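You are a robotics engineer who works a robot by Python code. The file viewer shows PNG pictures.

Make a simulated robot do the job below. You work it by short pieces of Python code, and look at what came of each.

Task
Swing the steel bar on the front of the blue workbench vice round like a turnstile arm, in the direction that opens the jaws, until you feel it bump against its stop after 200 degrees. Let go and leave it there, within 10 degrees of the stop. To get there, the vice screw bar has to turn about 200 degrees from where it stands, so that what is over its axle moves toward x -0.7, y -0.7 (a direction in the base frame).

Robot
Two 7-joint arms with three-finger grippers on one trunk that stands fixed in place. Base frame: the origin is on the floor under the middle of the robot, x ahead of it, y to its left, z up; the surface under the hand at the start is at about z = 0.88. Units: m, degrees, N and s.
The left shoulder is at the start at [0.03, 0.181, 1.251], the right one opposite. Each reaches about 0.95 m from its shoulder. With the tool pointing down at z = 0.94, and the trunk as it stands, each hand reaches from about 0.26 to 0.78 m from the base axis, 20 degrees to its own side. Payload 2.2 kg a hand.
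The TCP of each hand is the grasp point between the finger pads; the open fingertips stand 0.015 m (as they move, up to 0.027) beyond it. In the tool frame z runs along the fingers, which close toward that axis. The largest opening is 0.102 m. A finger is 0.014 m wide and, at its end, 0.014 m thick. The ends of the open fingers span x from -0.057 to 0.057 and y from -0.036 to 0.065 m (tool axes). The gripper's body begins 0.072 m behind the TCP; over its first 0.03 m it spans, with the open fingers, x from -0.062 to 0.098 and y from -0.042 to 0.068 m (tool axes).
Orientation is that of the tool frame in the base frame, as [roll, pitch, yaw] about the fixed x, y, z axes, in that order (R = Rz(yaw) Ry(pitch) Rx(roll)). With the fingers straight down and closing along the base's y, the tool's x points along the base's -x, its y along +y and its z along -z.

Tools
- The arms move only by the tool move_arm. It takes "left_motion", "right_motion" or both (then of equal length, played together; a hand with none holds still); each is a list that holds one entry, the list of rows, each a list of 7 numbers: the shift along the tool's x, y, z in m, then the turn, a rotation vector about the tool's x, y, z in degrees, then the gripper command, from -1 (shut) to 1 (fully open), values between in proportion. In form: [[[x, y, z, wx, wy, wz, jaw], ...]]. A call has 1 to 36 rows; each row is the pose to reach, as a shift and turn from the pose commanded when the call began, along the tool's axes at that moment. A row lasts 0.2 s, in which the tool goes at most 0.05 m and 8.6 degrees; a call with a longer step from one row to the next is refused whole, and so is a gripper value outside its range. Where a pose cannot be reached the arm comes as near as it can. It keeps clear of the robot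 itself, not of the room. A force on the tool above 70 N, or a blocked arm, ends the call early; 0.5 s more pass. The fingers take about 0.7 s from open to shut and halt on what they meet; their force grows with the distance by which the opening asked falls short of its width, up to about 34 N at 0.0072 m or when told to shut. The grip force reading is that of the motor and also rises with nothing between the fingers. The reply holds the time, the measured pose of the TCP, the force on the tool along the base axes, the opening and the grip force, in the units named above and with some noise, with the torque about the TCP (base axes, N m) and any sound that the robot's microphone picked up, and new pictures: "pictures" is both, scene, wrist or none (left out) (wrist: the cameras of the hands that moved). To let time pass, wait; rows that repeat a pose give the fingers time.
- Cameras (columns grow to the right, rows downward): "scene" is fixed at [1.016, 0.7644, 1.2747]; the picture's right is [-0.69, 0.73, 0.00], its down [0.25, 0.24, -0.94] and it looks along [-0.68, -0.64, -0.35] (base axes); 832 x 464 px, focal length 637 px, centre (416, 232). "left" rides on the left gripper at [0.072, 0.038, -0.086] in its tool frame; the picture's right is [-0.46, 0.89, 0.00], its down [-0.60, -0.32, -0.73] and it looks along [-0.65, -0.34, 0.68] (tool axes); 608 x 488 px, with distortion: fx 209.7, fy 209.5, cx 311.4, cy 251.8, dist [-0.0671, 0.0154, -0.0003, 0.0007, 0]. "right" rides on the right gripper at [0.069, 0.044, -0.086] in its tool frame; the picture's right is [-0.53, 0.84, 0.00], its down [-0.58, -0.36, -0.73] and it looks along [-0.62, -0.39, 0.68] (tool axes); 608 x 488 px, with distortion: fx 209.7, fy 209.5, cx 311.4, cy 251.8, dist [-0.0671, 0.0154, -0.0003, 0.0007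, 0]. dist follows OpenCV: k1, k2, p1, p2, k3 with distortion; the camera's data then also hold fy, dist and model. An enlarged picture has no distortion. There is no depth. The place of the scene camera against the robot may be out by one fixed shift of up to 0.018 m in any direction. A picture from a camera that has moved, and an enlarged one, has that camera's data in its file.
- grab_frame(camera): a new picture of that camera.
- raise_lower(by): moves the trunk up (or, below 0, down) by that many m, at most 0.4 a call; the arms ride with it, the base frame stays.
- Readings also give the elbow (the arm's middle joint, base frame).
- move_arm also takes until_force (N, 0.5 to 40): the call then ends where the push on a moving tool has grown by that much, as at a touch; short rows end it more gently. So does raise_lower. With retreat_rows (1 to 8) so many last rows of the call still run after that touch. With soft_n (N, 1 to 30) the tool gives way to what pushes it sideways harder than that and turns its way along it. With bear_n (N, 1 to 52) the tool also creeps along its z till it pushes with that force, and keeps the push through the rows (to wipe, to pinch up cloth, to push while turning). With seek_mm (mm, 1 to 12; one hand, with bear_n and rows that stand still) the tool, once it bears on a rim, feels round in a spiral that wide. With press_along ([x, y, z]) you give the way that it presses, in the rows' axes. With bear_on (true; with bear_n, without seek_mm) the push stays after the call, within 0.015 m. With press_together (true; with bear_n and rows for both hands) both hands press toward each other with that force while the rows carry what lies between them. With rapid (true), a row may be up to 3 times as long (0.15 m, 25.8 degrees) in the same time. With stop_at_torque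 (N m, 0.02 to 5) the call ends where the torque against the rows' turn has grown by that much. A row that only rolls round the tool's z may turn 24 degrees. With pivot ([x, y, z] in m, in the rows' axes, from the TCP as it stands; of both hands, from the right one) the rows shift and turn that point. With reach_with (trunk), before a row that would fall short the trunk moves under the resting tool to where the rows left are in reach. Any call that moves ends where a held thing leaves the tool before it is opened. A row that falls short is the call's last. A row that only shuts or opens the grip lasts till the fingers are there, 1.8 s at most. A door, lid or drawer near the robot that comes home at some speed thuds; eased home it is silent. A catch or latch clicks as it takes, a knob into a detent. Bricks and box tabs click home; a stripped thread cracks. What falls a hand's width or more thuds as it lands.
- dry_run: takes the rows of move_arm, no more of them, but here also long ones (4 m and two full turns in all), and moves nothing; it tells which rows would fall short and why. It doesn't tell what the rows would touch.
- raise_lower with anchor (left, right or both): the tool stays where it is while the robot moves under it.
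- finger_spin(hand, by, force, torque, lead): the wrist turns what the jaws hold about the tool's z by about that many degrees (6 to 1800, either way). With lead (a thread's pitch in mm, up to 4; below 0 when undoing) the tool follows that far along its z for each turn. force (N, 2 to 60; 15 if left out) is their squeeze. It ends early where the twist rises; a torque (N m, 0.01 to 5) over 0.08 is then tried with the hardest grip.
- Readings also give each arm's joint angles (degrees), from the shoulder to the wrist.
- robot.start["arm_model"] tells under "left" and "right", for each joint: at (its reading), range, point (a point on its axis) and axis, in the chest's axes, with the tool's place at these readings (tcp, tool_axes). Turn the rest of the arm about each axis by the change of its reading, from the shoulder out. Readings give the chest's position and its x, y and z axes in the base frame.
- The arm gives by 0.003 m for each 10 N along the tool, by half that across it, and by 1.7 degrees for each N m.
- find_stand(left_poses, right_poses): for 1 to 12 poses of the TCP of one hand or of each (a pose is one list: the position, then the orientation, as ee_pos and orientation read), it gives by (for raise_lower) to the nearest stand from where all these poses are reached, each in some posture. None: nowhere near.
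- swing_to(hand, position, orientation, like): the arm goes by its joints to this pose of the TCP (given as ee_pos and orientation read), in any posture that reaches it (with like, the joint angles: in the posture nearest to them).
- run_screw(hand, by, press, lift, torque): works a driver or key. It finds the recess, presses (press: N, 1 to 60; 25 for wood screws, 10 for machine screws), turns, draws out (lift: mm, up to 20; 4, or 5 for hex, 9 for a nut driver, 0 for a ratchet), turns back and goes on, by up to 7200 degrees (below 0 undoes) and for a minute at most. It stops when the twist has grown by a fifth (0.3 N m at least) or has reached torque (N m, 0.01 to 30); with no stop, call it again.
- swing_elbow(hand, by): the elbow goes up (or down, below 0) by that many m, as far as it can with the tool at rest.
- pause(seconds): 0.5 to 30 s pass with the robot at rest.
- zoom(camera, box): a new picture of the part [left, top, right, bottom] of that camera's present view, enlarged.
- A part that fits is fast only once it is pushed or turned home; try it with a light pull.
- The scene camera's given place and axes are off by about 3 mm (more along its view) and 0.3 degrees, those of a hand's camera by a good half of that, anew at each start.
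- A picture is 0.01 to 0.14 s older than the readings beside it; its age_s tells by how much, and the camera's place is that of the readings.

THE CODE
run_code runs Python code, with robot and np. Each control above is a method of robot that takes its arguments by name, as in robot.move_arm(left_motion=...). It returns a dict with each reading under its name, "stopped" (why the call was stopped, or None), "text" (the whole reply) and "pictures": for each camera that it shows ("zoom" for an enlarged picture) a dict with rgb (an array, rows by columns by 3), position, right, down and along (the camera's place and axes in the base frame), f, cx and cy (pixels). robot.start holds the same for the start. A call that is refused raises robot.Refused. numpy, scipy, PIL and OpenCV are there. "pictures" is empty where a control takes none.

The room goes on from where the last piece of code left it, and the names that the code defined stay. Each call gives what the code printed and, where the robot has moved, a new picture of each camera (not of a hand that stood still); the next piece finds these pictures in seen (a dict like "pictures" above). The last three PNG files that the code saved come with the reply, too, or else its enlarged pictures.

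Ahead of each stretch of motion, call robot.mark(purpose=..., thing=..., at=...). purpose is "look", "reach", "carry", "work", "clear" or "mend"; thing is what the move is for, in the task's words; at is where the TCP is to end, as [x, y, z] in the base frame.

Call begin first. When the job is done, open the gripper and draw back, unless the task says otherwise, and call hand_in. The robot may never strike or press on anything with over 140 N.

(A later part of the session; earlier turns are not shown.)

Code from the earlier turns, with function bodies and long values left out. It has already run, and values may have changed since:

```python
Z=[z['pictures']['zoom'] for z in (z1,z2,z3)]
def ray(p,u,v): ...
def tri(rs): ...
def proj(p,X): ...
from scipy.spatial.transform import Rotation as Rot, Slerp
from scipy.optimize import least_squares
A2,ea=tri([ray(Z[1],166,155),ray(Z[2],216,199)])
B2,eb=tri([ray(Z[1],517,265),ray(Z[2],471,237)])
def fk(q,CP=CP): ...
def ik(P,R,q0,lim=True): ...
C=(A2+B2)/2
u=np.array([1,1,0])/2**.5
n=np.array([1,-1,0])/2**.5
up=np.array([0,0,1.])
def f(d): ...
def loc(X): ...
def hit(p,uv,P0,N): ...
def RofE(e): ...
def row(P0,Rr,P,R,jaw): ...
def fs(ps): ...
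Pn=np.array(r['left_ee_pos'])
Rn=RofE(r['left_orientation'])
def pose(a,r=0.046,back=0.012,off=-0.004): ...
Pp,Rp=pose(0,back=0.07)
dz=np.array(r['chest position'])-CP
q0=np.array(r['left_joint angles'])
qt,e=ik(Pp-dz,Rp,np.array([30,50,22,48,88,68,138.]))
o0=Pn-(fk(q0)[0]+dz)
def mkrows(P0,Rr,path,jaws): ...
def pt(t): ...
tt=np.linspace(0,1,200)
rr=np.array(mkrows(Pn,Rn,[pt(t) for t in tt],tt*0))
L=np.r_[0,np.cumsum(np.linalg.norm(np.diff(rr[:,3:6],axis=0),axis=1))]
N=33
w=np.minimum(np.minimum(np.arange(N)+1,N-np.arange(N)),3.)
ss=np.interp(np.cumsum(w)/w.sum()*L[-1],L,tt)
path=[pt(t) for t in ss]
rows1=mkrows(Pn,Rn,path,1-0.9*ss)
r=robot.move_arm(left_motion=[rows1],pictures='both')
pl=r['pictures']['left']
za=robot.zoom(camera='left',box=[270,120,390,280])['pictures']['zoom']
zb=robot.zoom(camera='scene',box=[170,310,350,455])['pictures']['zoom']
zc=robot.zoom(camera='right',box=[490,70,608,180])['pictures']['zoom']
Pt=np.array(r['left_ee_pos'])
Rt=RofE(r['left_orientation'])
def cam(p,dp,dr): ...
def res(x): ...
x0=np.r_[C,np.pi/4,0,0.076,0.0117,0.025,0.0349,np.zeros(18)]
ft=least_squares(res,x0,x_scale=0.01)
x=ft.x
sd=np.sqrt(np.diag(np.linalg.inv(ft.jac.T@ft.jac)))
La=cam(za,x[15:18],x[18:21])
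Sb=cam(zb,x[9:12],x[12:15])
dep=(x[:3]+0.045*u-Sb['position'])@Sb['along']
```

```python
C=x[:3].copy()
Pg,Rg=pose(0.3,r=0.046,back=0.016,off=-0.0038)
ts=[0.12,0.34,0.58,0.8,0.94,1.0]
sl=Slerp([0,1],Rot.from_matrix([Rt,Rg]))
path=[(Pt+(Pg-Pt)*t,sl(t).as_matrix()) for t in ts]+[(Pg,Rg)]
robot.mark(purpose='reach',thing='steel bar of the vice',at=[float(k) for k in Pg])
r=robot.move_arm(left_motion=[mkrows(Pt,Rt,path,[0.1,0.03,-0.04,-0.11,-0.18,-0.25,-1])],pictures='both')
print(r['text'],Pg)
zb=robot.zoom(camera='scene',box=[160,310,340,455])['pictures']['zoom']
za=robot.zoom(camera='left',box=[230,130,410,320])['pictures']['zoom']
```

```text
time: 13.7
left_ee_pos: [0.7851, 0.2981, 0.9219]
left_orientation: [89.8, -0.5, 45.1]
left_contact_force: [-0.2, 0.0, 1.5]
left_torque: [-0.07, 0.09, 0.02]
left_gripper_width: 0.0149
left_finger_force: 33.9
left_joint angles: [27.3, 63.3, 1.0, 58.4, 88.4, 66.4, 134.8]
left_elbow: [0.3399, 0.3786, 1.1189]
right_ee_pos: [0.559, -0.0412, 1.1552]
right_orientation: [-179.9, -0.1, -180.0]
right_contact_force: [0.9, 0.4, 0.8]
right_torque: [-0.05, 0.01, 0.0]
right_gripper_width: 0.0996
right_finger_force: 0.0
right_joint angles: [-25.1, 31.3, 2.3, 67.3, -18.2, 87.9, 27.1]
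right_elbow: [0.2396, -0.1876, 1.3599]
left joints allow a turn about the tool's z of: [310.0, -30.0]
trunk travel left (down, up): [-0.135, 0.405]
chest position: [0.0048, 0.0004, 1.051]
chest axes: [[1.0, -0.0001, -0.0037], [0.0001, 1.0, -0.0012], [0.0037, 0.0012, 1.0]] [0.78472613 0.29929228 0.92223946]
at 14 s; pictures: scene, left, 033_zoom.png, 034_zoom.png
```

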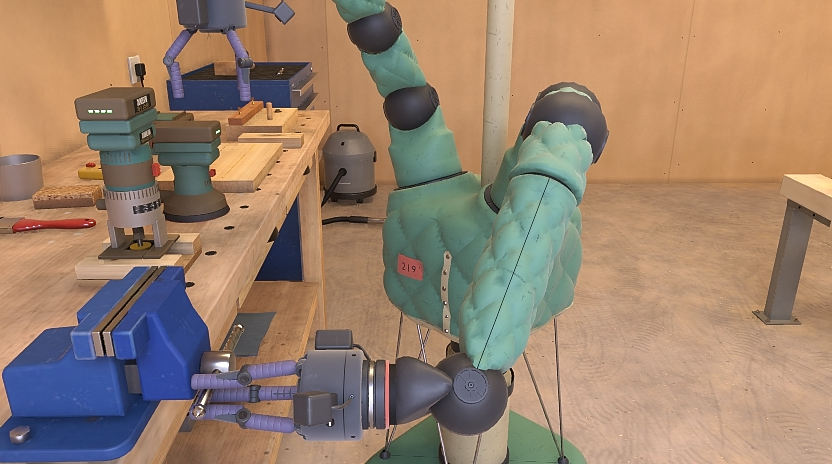

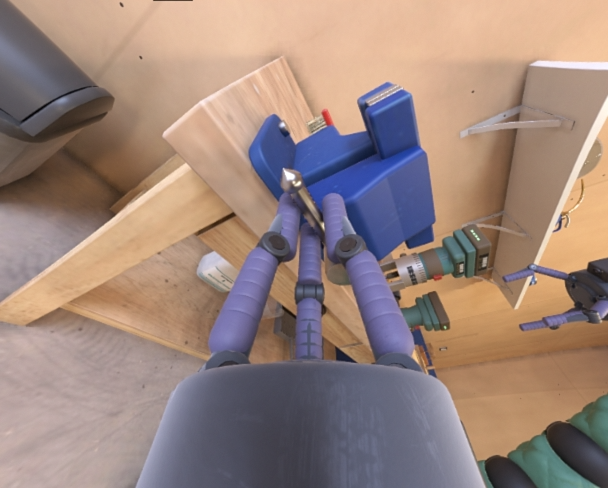

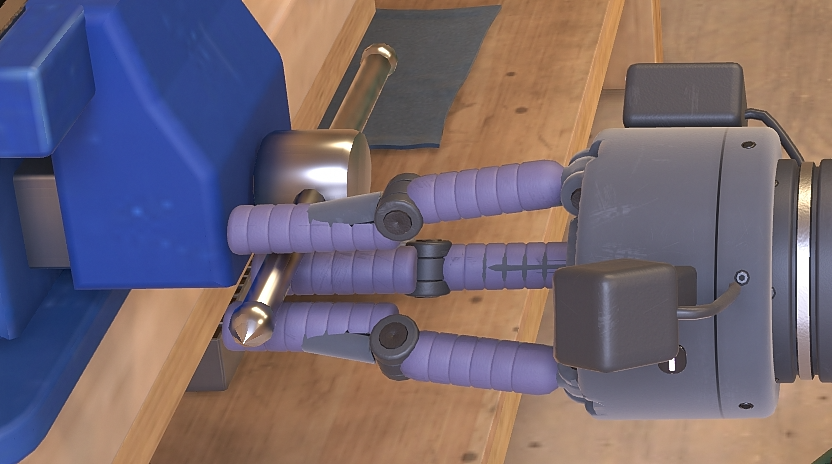

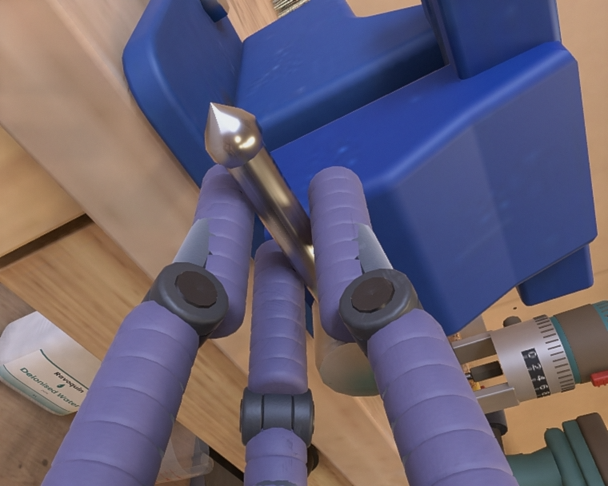

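```python
Pg1=np.array(r['left_ee_pos']);Rg1=RofE(r['left_orientation'])
piv=Rg1.T@(C-Pg1);ax=Rg1.T@n;print(piv,ax)
def report(r):
    P=np.array(r['left_ee_pos']);R=RofE(r['left_orientation']);F=np.array(r['left_contact_force']);T=np.array(r['left_torque'])
    a=np.degrees(np.arctan2(R[:,0]@up,R[:,0]@u))%360
    print('stopped',r['stopped'],'hand angle',round(a,1),'F tool',(R.T@F).round(1),'T tool',(R.T@T).round(2),'axle torque',round((T+np.cross(P-C,F))@n,3),'pivot',loc(P+R@piv),'w',r['left_gripper_width'])
N=33
w=np.minimum(np.minimum(np.arange(N)+1,N-np.arange(N)),3.);an=np.cumsum(w)/w.sum()*185
robot.mark(purpose='work',thing='steel bar of the vice',at=[float(k) for k in pose(200,0.046,0.016,-0.0038)[0]])
r=robot.move_arm(left_motion=[[[0,0,0,*[float(k) for k in ax*a],-1] for a in an]],pivot=[float(k) for k in piv],until_force=22,pictures='both')
print(r['text']);report(r)
zb=robot.zoom(camera='scene',box=[60,260,340,455])['pictures']['zoom']
```

```text
[-0.04543074  0.00424344  0.01482814] [-0.00174526 -0.00347542  0.99999244]
time: 20.7
left_ee_pos: [0.7177, 0.2357, 0.927]
left_orientation: [-90.4, 5.7, -135.3]
left_contact_force: [-8.6, 3.9, 3.3]
left_torque: [0.01, -0.07, 0.0]
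left_gripper_width: 0.0149
left_finger_force: 34.2
left_joint angles: [24.9, 43.3, 20.2, 73.1, 95.7, 64.7, -65.4]
left_elbow: [0.3125, 0.3694, 1.1828]
right_ee_pos: [0.5586, -0.041, 1.1554]
right_orientation: [-179.9, -0.1, -180.0]
right_contact_force: [-0.4, -0.9, 0.4]
right_torque: [0.02, 0.03, -0.02]
right_gripper_width: 0.0996
right_finger_force: 0.1
right_joint angles: [-25.1, 31.6, 2.1, 66.9, -18.1, 88.3, 27.0]
right_elbow: [0.2423, -0.1872, 1.3614]
left joints allow a turn about the tool's z of: [110.0, -240.0]
trunk travel left (down, up): [-0.135, 0.405]
chest position: [0.003, 0.0016, 1.0492]
chest axes: [[1.0, 0.0, -0.0024], [0.0, 1.0, -0.0014], [0.0024, 0.0014, 1.0]]
stopped None hand angle 185.7 F tool [ 3.  -3.6 -8.8] T tool [ 0.04 -0.    0.06] axle torque -0.092 pivot [-0.0008  0.0014 -0.0034] w 0.0149
at 21 s; pictures: scene, left, 037_zoom.png
```

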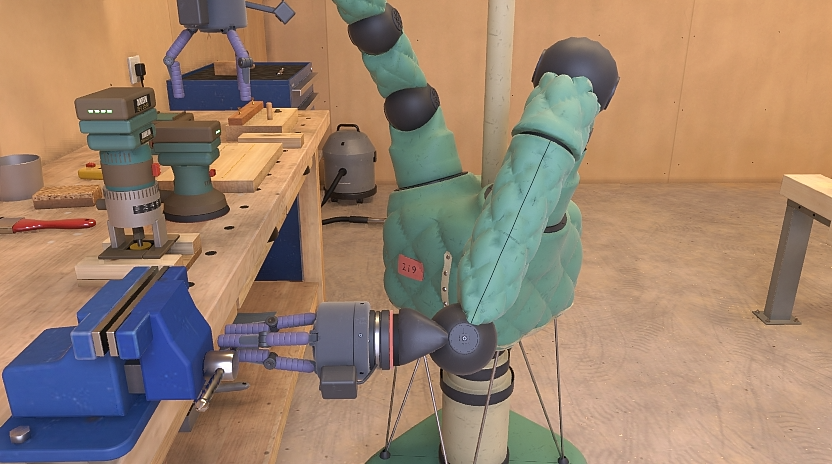

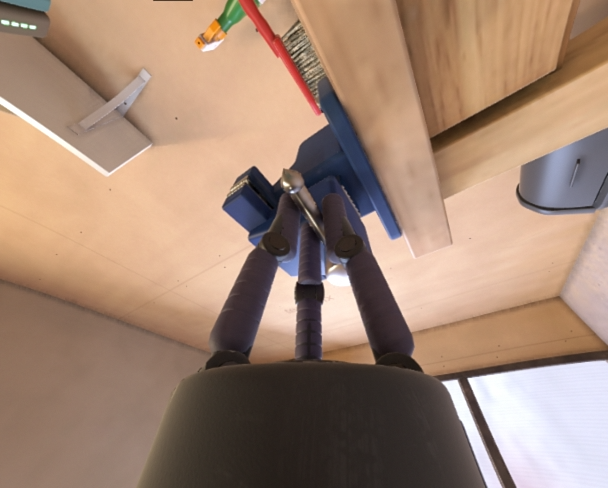

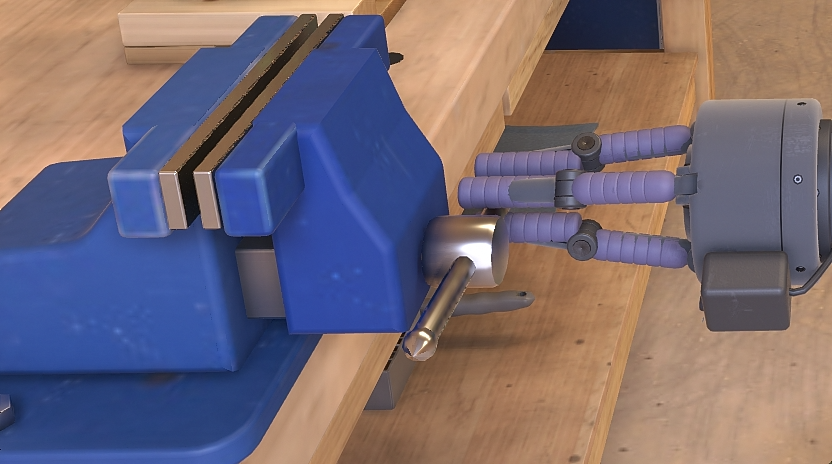

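```python
an=np.r_[2,4.5,7,9,np.arange(10.5,26,1.2)]
rows=[[0,0,-float(min(0.0025,a*0.0003)),*[float(k) for k in ax*a],-1] for a in an]
r=robot.move_arm(left_motion=[rows],pivot=[float(k) for k in piv],until_force=10,stop_at_torque=0.4,pictures='both')
print(r['text']);report(r)
zb=robot.zoom(camera='scene',box=[160,300,320,440])['pictures']['zoom']
Sb=cam(zb,x[9:12],x[12:15])
for a in (190,195,200,205,210):
    print(a,proj(Sb,C-0.004*n-0.075*(Rot.from_rotvec(n*np.radians(a+0.45)).apply(u))))
```

```text
time: 24.7
left_ee_pos: [0.7207, 0.2393, 0.9074]
left_orientation: [-90.6, 30.2, -135.3]
left_contact_force: [-1.5, 1.7, 0.3]
left_torque: [-0.07, 0.05, 0.05]
left_gripper_width: 0.0149
left_finger_force: 33.9
left_joint angles: [25.6, 44.4, 23.0, 69.3, 95.3, 65.1, -90.0]
left_elbow: [0.3157, 0.3677, 1.1639]
right_ee_pos: [0.559, -0.0409, 1.1552]
right_orientation: [-179.9, -0.1, -180.0]
right_contact_force: [-0.4, -0.7, -0.9]
right_torque: [-0.01, 0.0, -0.02]
right_gripper_width: 0.0996
right_finger_force: 0.0
right_joint angles: [-25.1, 31.5, 2.1, 67.0, -18.1, 88.2, 27.0]
right_elbow: [0.2439, -0.1866, 1.3612]
left joints allow a turn about the tool's z of: [80.0, -260.0]
trunk travel left (down, up): [-0.135, 0.405]
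chest position: [0.0038, 0.0018, 1.0486]
chest axes: [[1.0, 0.0, -0.0034], [0.0, 1.0, -0.0013], [0.0034, 0.0013, 1.0]]
stopped None hand angle 210.2 F tool [-0.3 -0.2 -2.3] T tool [-0.01 -0.05 -0.09] axle torque -0.095 pivot [-0.0003  0.0007 -0.0039] w 0.0149
190 [289.85899904 325.11772456]
195 [288.63535519 301.20791777]
200 [288.08358727 276.5171246 ]
205 [288.21064293 251.30822399]
210 [289.01412909 225.85123096]
at 25 s; pictures: scene, left, 040_zoom.png
```

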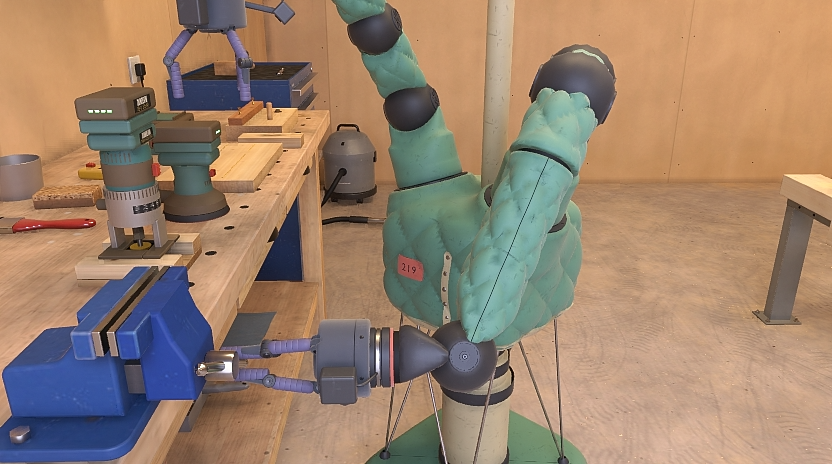

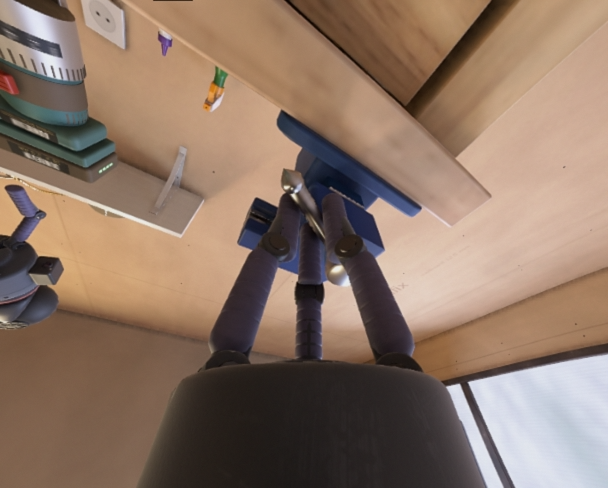

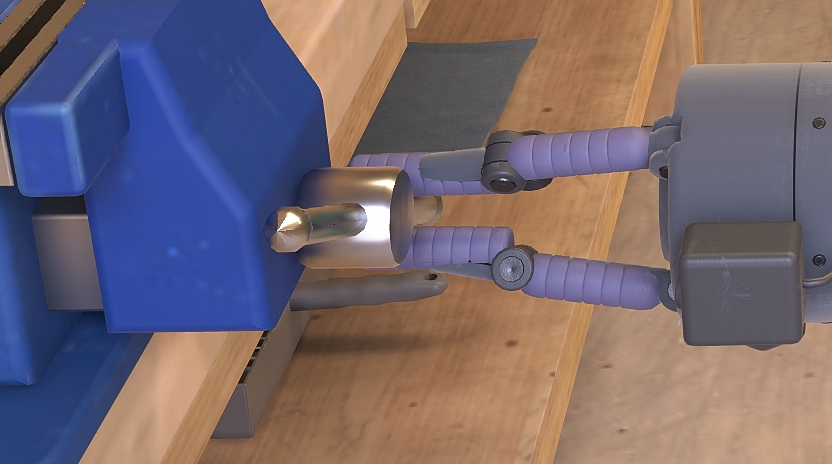

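```python
an=np.arange(1,13)*1.0
robot.mark(purpose='work',thing='steel bar of the vice',at=[float(k) for k in pose(220,0.046,0.019,-0.0038)[0]])
rows=[[0,0,-float(a*0.00005),*[float(k) for k in ax*a],-1] for a in an]
r=robot.move_arm(left_motion=[rows],pivot=[float(k) for k in piv],until_force=6,stop_at_torque=0.25,pictures='both')
print(r['text']);report(r)
zb=robot.zoom(camera='scene',box=[160,300,320,440])['pictures']['zoom']
Sb=cam(zb,x[9:12],x[12:15])
for a in (205,210,215,220,225):
    print(a,proj(Sb,C-0.004*n-0.075*(Rot.from_rotvec(n*np.radians(a+0.45)).apply(u))))
```

```text
time: 27.4
left_ee_pos: [0.7233, 0.2434, 0.8994]
left_orientation: [-90.6, 42.2, -135.4]
left_contact_force: [-2.7, -0.7, 0.1]
left_torque: [-0.05, 0.02, -0.01]
left_gripper_width: 0.0149
left_finger_force: 33.1
left_joint angles: [26.1, 45.5, 24.0, 66.8, 94.9, 65.3, -101.5]
left_elbow: [0.3179, 0.3715, 1.1528]
right_ee_pos: [0.5592, -0.0409, 1.1551]
right_orientation: [-179.9, -0.1, -180.0]
right_contact_force: [0.1, -0.3, -0.2]
right_torque: [0.03, 0.01, -0.02]
right_gripper_width: 0.0996
right_finger_force: 0.1
right_joint angles: [-25.1, 31.5, 2.1, 67.0, -18.1, 88.2, 27.0]
right_elbow: [0.2439, -0.1866, 1.3612]
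left joints allow a turn about the tool's z of: [70.0, -270.0]
trunk travel left (down, up): [-0.135, 0.405]
chest position: [0.0039, 0.0015, 1.0486]
chest axes: [[1.0, 0.0, -0.0035], [0.0, 1.0, -0.0011], [0.0035, 0.0011, 1.0]]
stopped None hand angle 222.2 F tool [ 1.7 -1.7 -1.4] T tool [ 0.02 -0.01 -0.05] axle torque -0.117 pivot [-0.0004  0.0009 -0.0049] w 0.0149
205 [288.21064293 251.30822399]
210 [289.01412909 225.85123096]
215 [290.48239838 200.41806962]
220 [292.59489178 175.27735364]
225 [295.32271892 150.6893776 ]
at 27 s; pictures: scene, left, 043_zoom.png
```

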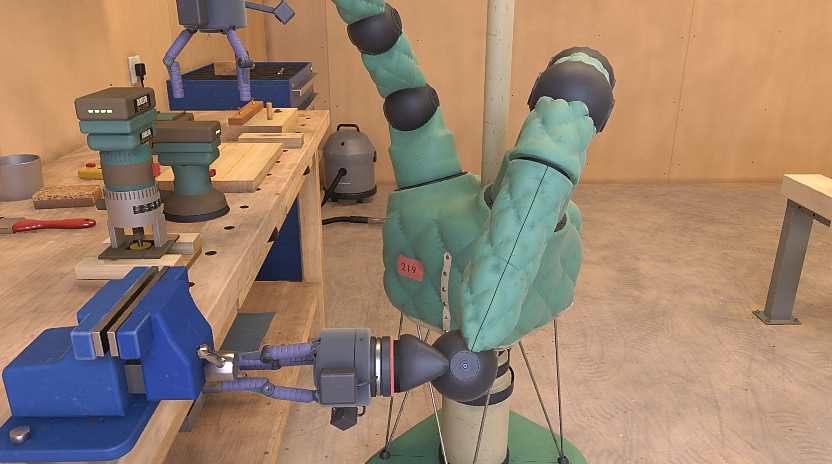

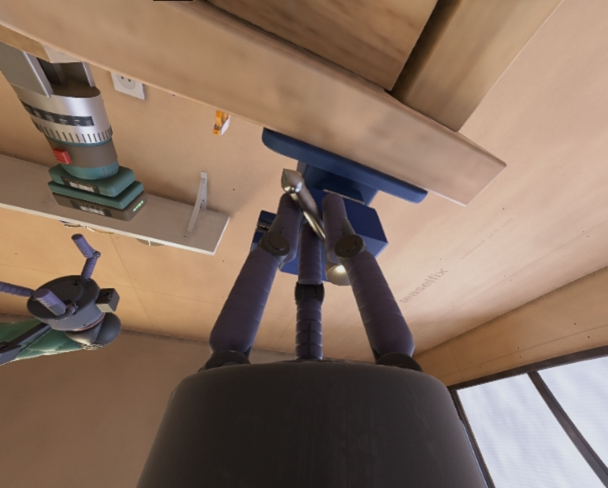

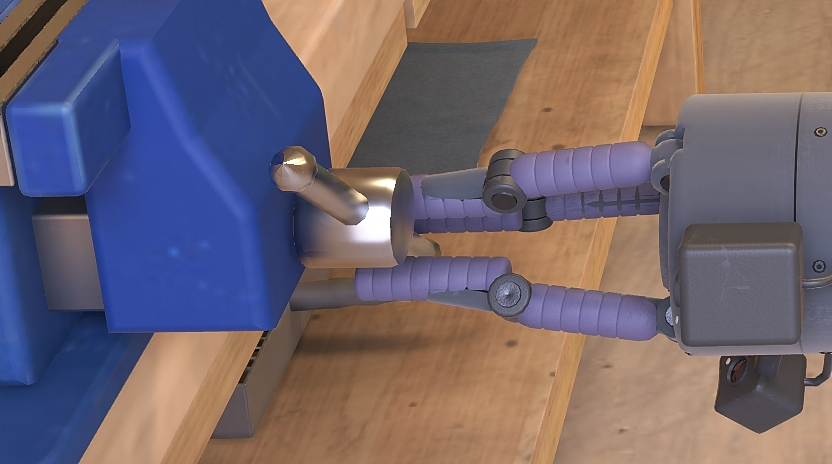

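```python
import os,cv2
from PIL import Image
print(sorted(os.listdir('.')))
def ld(f): return np.array(Image.open(f).convert('RGB'))
def shift(a,b,box,init=0):
    l,t,rr,bb=box
    out=[]
    for ch in (0,2):
        A_=a[t:bb,l:rr,ch].astype(np.float32);B_=b[:,:,ch].astype(np.float32)
        W=np.array([[1,0,l+init],[0,1,t]],np.float32)
        try:
            c,W=cv2.findTransformECC(A_,B_,W,cv2.MOTION_TRANSLATION,(3,200,1e-7),None,3)
            out.append((round(float(W[0,2]-l),2),round(float(W[1,2]-t),2),round(c,3)))
        except Exception as e: out.append(None)
    return out
try:
    i40,i43=ld('040_zoom.png'),ld('043_zoom.png')
    print('jaw 209->221',shift(i40,i43,(5,20,140,195)),shift(i40,i43,(240,5,340,130)),'fixed',shift(i40,i43,(410,20,560,110)))
    i0=Z[0]['rgb'];print('cx',Z[0]['cx'],zb['cx'],zb['f'])
    print('jaw 209->0',shift(i40,i0,(5,20,140,195),20),shift(i40,i0,(240,5,340,130),20),'fixed',shift(i40,i0,(450,20,560,110),33))
except Exception as e: print(e)
print('px per mm',zb['f']/((C-Sb['position'])@Sb['along'])/1000)
```

```text
['.link', '.mark', '.new', '.shown', 'now.json', 'pics', 'printed.txt']
[Errno 2] No such file or directory: '040_zoom.png'
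px per mm 3.3640739518242126
at 27 s; pictures: none, as the robot has not moved
```

```python
i40,i43=ld('pics/040_zoom.png'),zb['rgb']
print('jaw 209->221',shift(i40,i43,(5,20,140,195)),shift(i40,i43,(240,5,340,130)),'fixed',shift(i40,i43,(410,20,560,110)))
i0=Z[0]['rgb'];print('cx',Z[0]['cx'],zb['cx'],Z[0]['f'],zb['f'])
print('jaw 209->0',shift(i40,i0,(5,20,140,195),20),shift(i40,i0,(240,5,340,130),20),'fixed',shift(i40,i0,(450,20,560,110),33))
i37=ld('pics/037_zoom.png')
z7=robot.zoom(camera='scene',box=[60,260,340,455])['pictures']['zoom']
print('jaw 185->221',z7['f'],shift(i37,z7['rgb'],(205,100,320,240)),shift(i37,z7['rgb'],(360,20,450,170)),'fixed',shift(i37,z7['rgb'],(90,120,180,245)))
```

```text
jaw 209->221 [(0.8, -0.15, 0.996), (0.81, -0.12, 0.999)] [(0.57, -0.12, 1.0), (0.45, -0.38, 0.987)] fixed [(-0.02, -0.0, 1.0), (-0.02, -0.02, 0.997)]
cx 1032.5 999.3 2112.6 2112.6
jaw 209->0 [(19.74, 0.79, 0.897), (19.8, 0.57, 0.979)] [(22.01, 0.43, 0.995), (27.53, 8.13, 0.78)] fixed [(33.14, -0.02, 0.999), (33.09, 0.01, 0.988)]
jaw 185->221 1516.7 [(1.6, -0.23, 0.991), (1.62, -0.13, 0.996)] [(1.2, -0.31, 0.999), (1.04, -0.33, 0.977)] fixed [(-0.03, 0.02, 1.0), (-0.04, 0.03, 0.999)]
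at 27 s; pictures: 045_zoom.png
```

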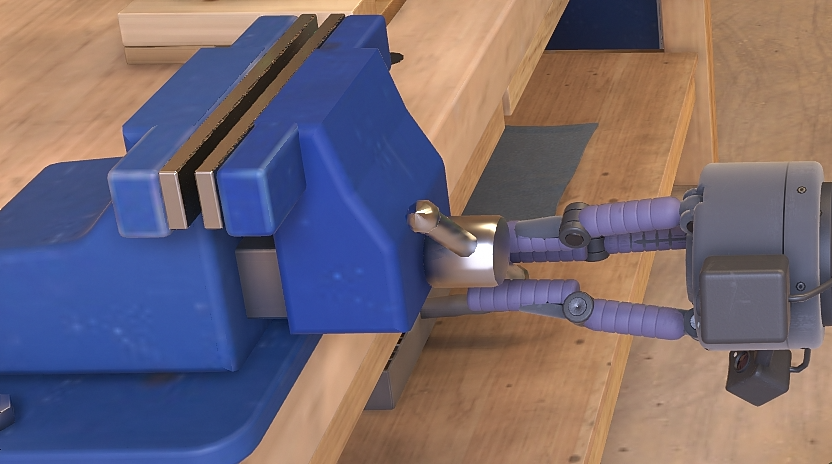

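```python
an=-np.array([2,6,11.5,17,21,23.0])
robot.mark(purpose='mend',thing='steel bar of the vice',at=[float(k) for k in pose(199,0.046,0.019,-0.0038)[0]])
rows=[[0,0,-float(a*0.000017),*[float(k) for k in ax*a],-1] for a in an]
r=robot.move_arm(left_motion=[rows],pivot=[float(k) for k in piv],until_force=15,pictures='both')
print(r['text']);report(r)
zb=robot.zoom(camera='scene',box=[160,300,320,440])['pictures']['zoom']
Sb=cam(zb,x[9:12],x[12:15])
for a in (195,198,200,202,205):
    print(a,proj(Sb,C-0.0034*n-0.075*(Rot.from_rotvec(n*np.radians(a+0.45)).apply(u))))
```

```text
time: 29.0
left_ee_pos: [0.718, 0.2373, 0.9146]
left_orientation: [-90.7, 19.6, -135.3]
left_contact_force: [-0.5, 0.2, -0.4]
left_torque: [-0.01, -0.07, -0.02]
left_gripper_width: 0.0149
left_finger_force: 33.3
left_joint angles: [25.3, 43.5, 22.4, 70.9, 95.5, 64.9, -79.5]
left_elbow: [0.314, 0.3688, 1.1709]
right_ee_pos: [0.5591, -0.0411, 1.1552]
right_orientation: [-179.9, -0.1, -180.0]
right_contact_force: [-0.1, -0.6, -0.2]
right_torque: [-0.01, -0.01, 0.03]
right_gripper_width: 0.0996
right_finger_force: 0.0
right_joint angles: [-25.1, 31.5, 2.1, 67.0, -18.1, 88.2, 27.0]
right_elbow: [0.2439, -0.1866, 1.3612]
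left joints allow a turn about the tool's z of: [100.0, -250.0]
trunk travel left (down, up): [-0.135, 0.405]
chest position: [0.004, 0.0016, 1.0486]
chest axes: [[1.0, -0.0001, -0.0036], [0.0001, 1.0, -0.0011], [0.0036, 0.0011, 1.0]]
stopped None hand angle 199.6 F tool [ 0.3  0.3 -0.5] T tool [ 0.06 -0.    0.04] axle torque 0.058 pivot [-0.0008 -0.0001 -0.0043] w 0.0149
195 [286.32633996 301.24125117]
198 [285.91298294 286.50350021]
200 [285.77335525 276.54980682]
202 [285.74282878 266.51312838]
205 [285.90159465 251.34020732]
at 29 s; pictures: scene, left, 047_zoom.png
```

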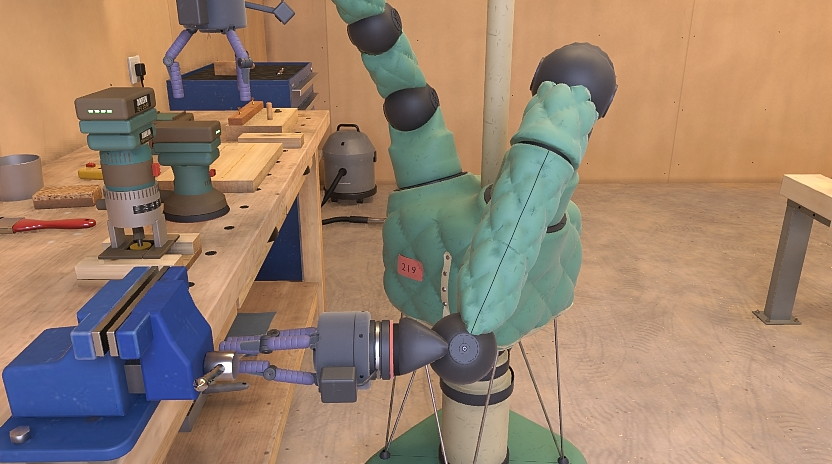

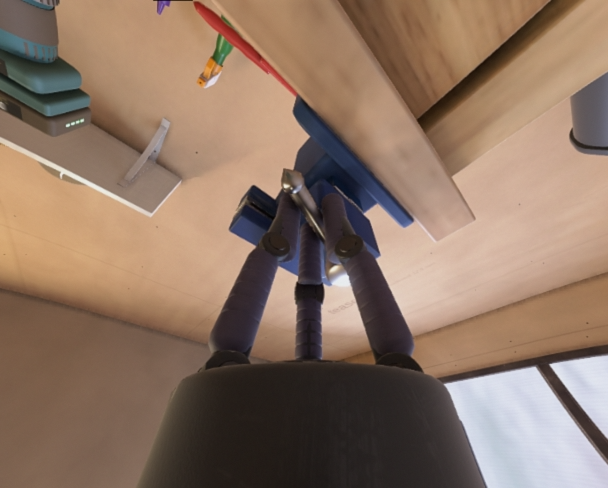

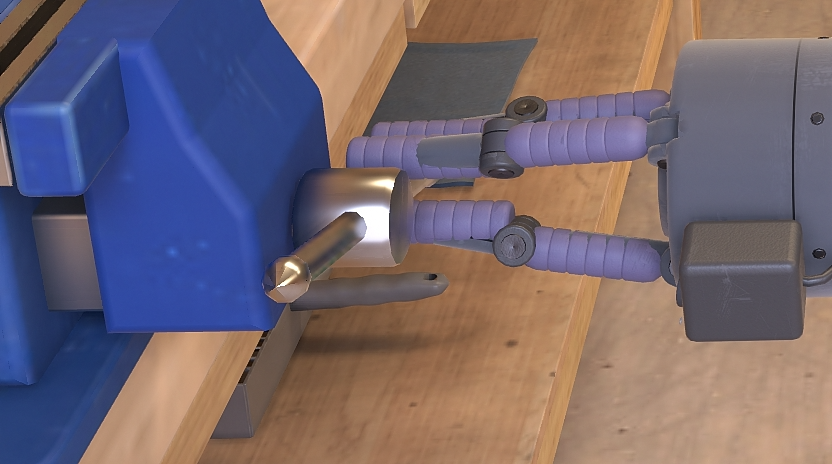

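```python
P=np.array(r['left_ee_pos'])
robot.mark(purpose='clear',thing='steel bar of the vice',at=[float(k) for k in P-0.12*n])
rows=[[0,0,0,0,0,0,-0.25]]+[[0,0,-d_,0,0,0,j] for d_,j in ((0.01,-0.25),(0.032,-0.1),(0.063,0.4),(0.093,0.8),(0.112,1),(0.12,1))]
r=robot.move_arm(left_motion=[rows],pictures='both')
print(r['text'])
zb=robot.zoom(camera='scene',box=[160,300,320,440])['pictures']['zoom']
Sb=cam(zb,x[9:12],x[12:15])
for a in (198,200,202):
    v=0.075*(Rot.from_rotvec(n*np.radians(a+0.45)).apply(u))
    print(a,proj(Sb,C-0.0034*n-v),proj(Sb,C-0.0034*n+v))
```

```text
time: 31.4
left_ee_pos: [0.633, 0.3221, 0.9156]
left_orientation: [-90.6, 19.2, -135.1]
left_contact_force: [0.5, 0.3, 0.2]
left_torque: [-0.01, -0.02, 0.04]
left_gripper_width: 0.1
left_finger_force: 0.0
left_joint angles: [36.7, 35.0, 24.7, 78.6, 87.9, 72.4, -80.6]
left_elbow: [0.2635, 0.4149, 1.1937]
right_ee_pos: [0.5592, -0.0411, 1.1551]
right_orientation: [-179.9, -0.1, -180.0]
right_contact_force: [-0.2, 0.4, 0.6]
right_torque: [0.01, -0.01, -0.06]
right_gripper_width: 0.0996
right_finger_force: 0.0
right_joint angles: [-25.1, 31.5, 2.1, 67.0, -18.1, 88.2, 27.0]
right_elbow: [0.2439, -0.1866, 1.3612]
left joints allow a turn about the tool's z of: [90.0, -250.0]
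trunk travel left (down, up): [-0.135, 0.405]
chest position: [0.0037, 0.0019, 1.0486]
chest axes: [[1.0, 0.0, -0.0034], [0.0, 1.0, -0.0014], [0.0034, 0.0014, 1.0]]
198 [285.91298294 286.50350021] [426.58300567 161.57970937]
200 [285.77335525 276.54980682] [426.68350706 169.41870576]
202 [285.74282878 266.51312838] [426.71647351 177.3090243 ]
at 31 s; pictures: scene, left, 050_zoom.png
```

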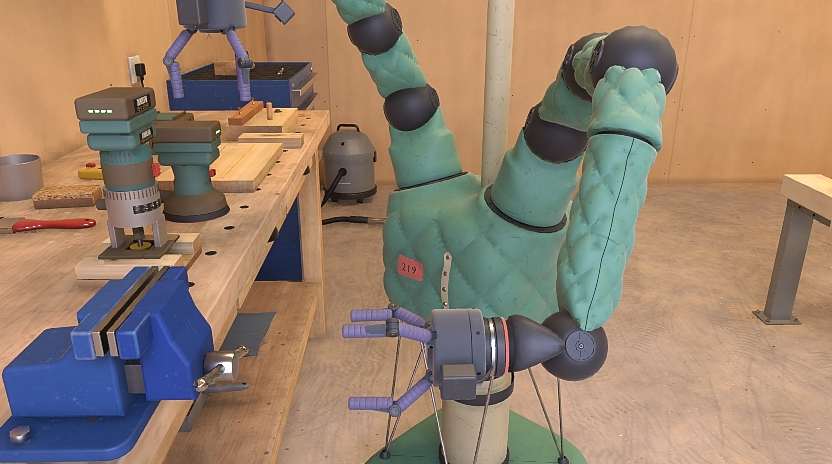

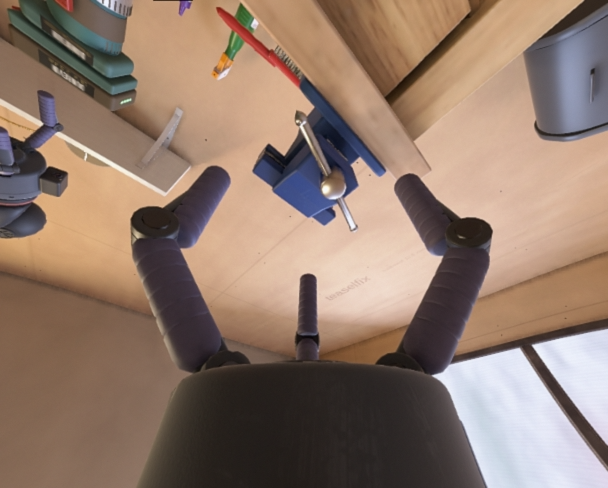

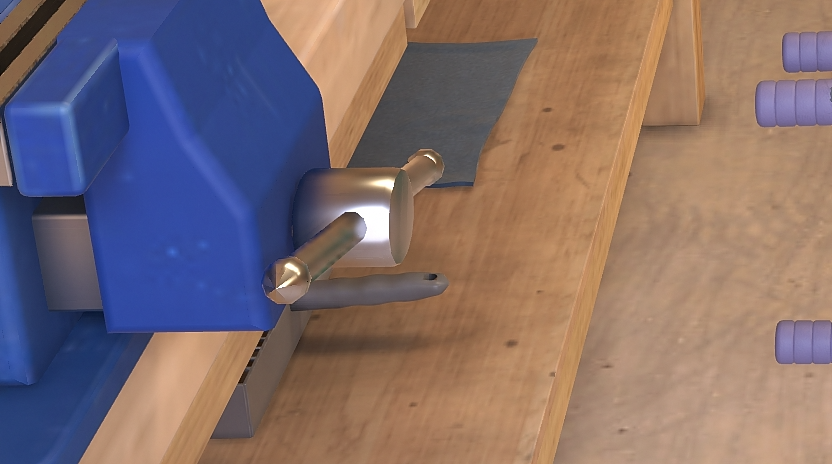

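Request:
hand_in()

```text
Handed in.
```

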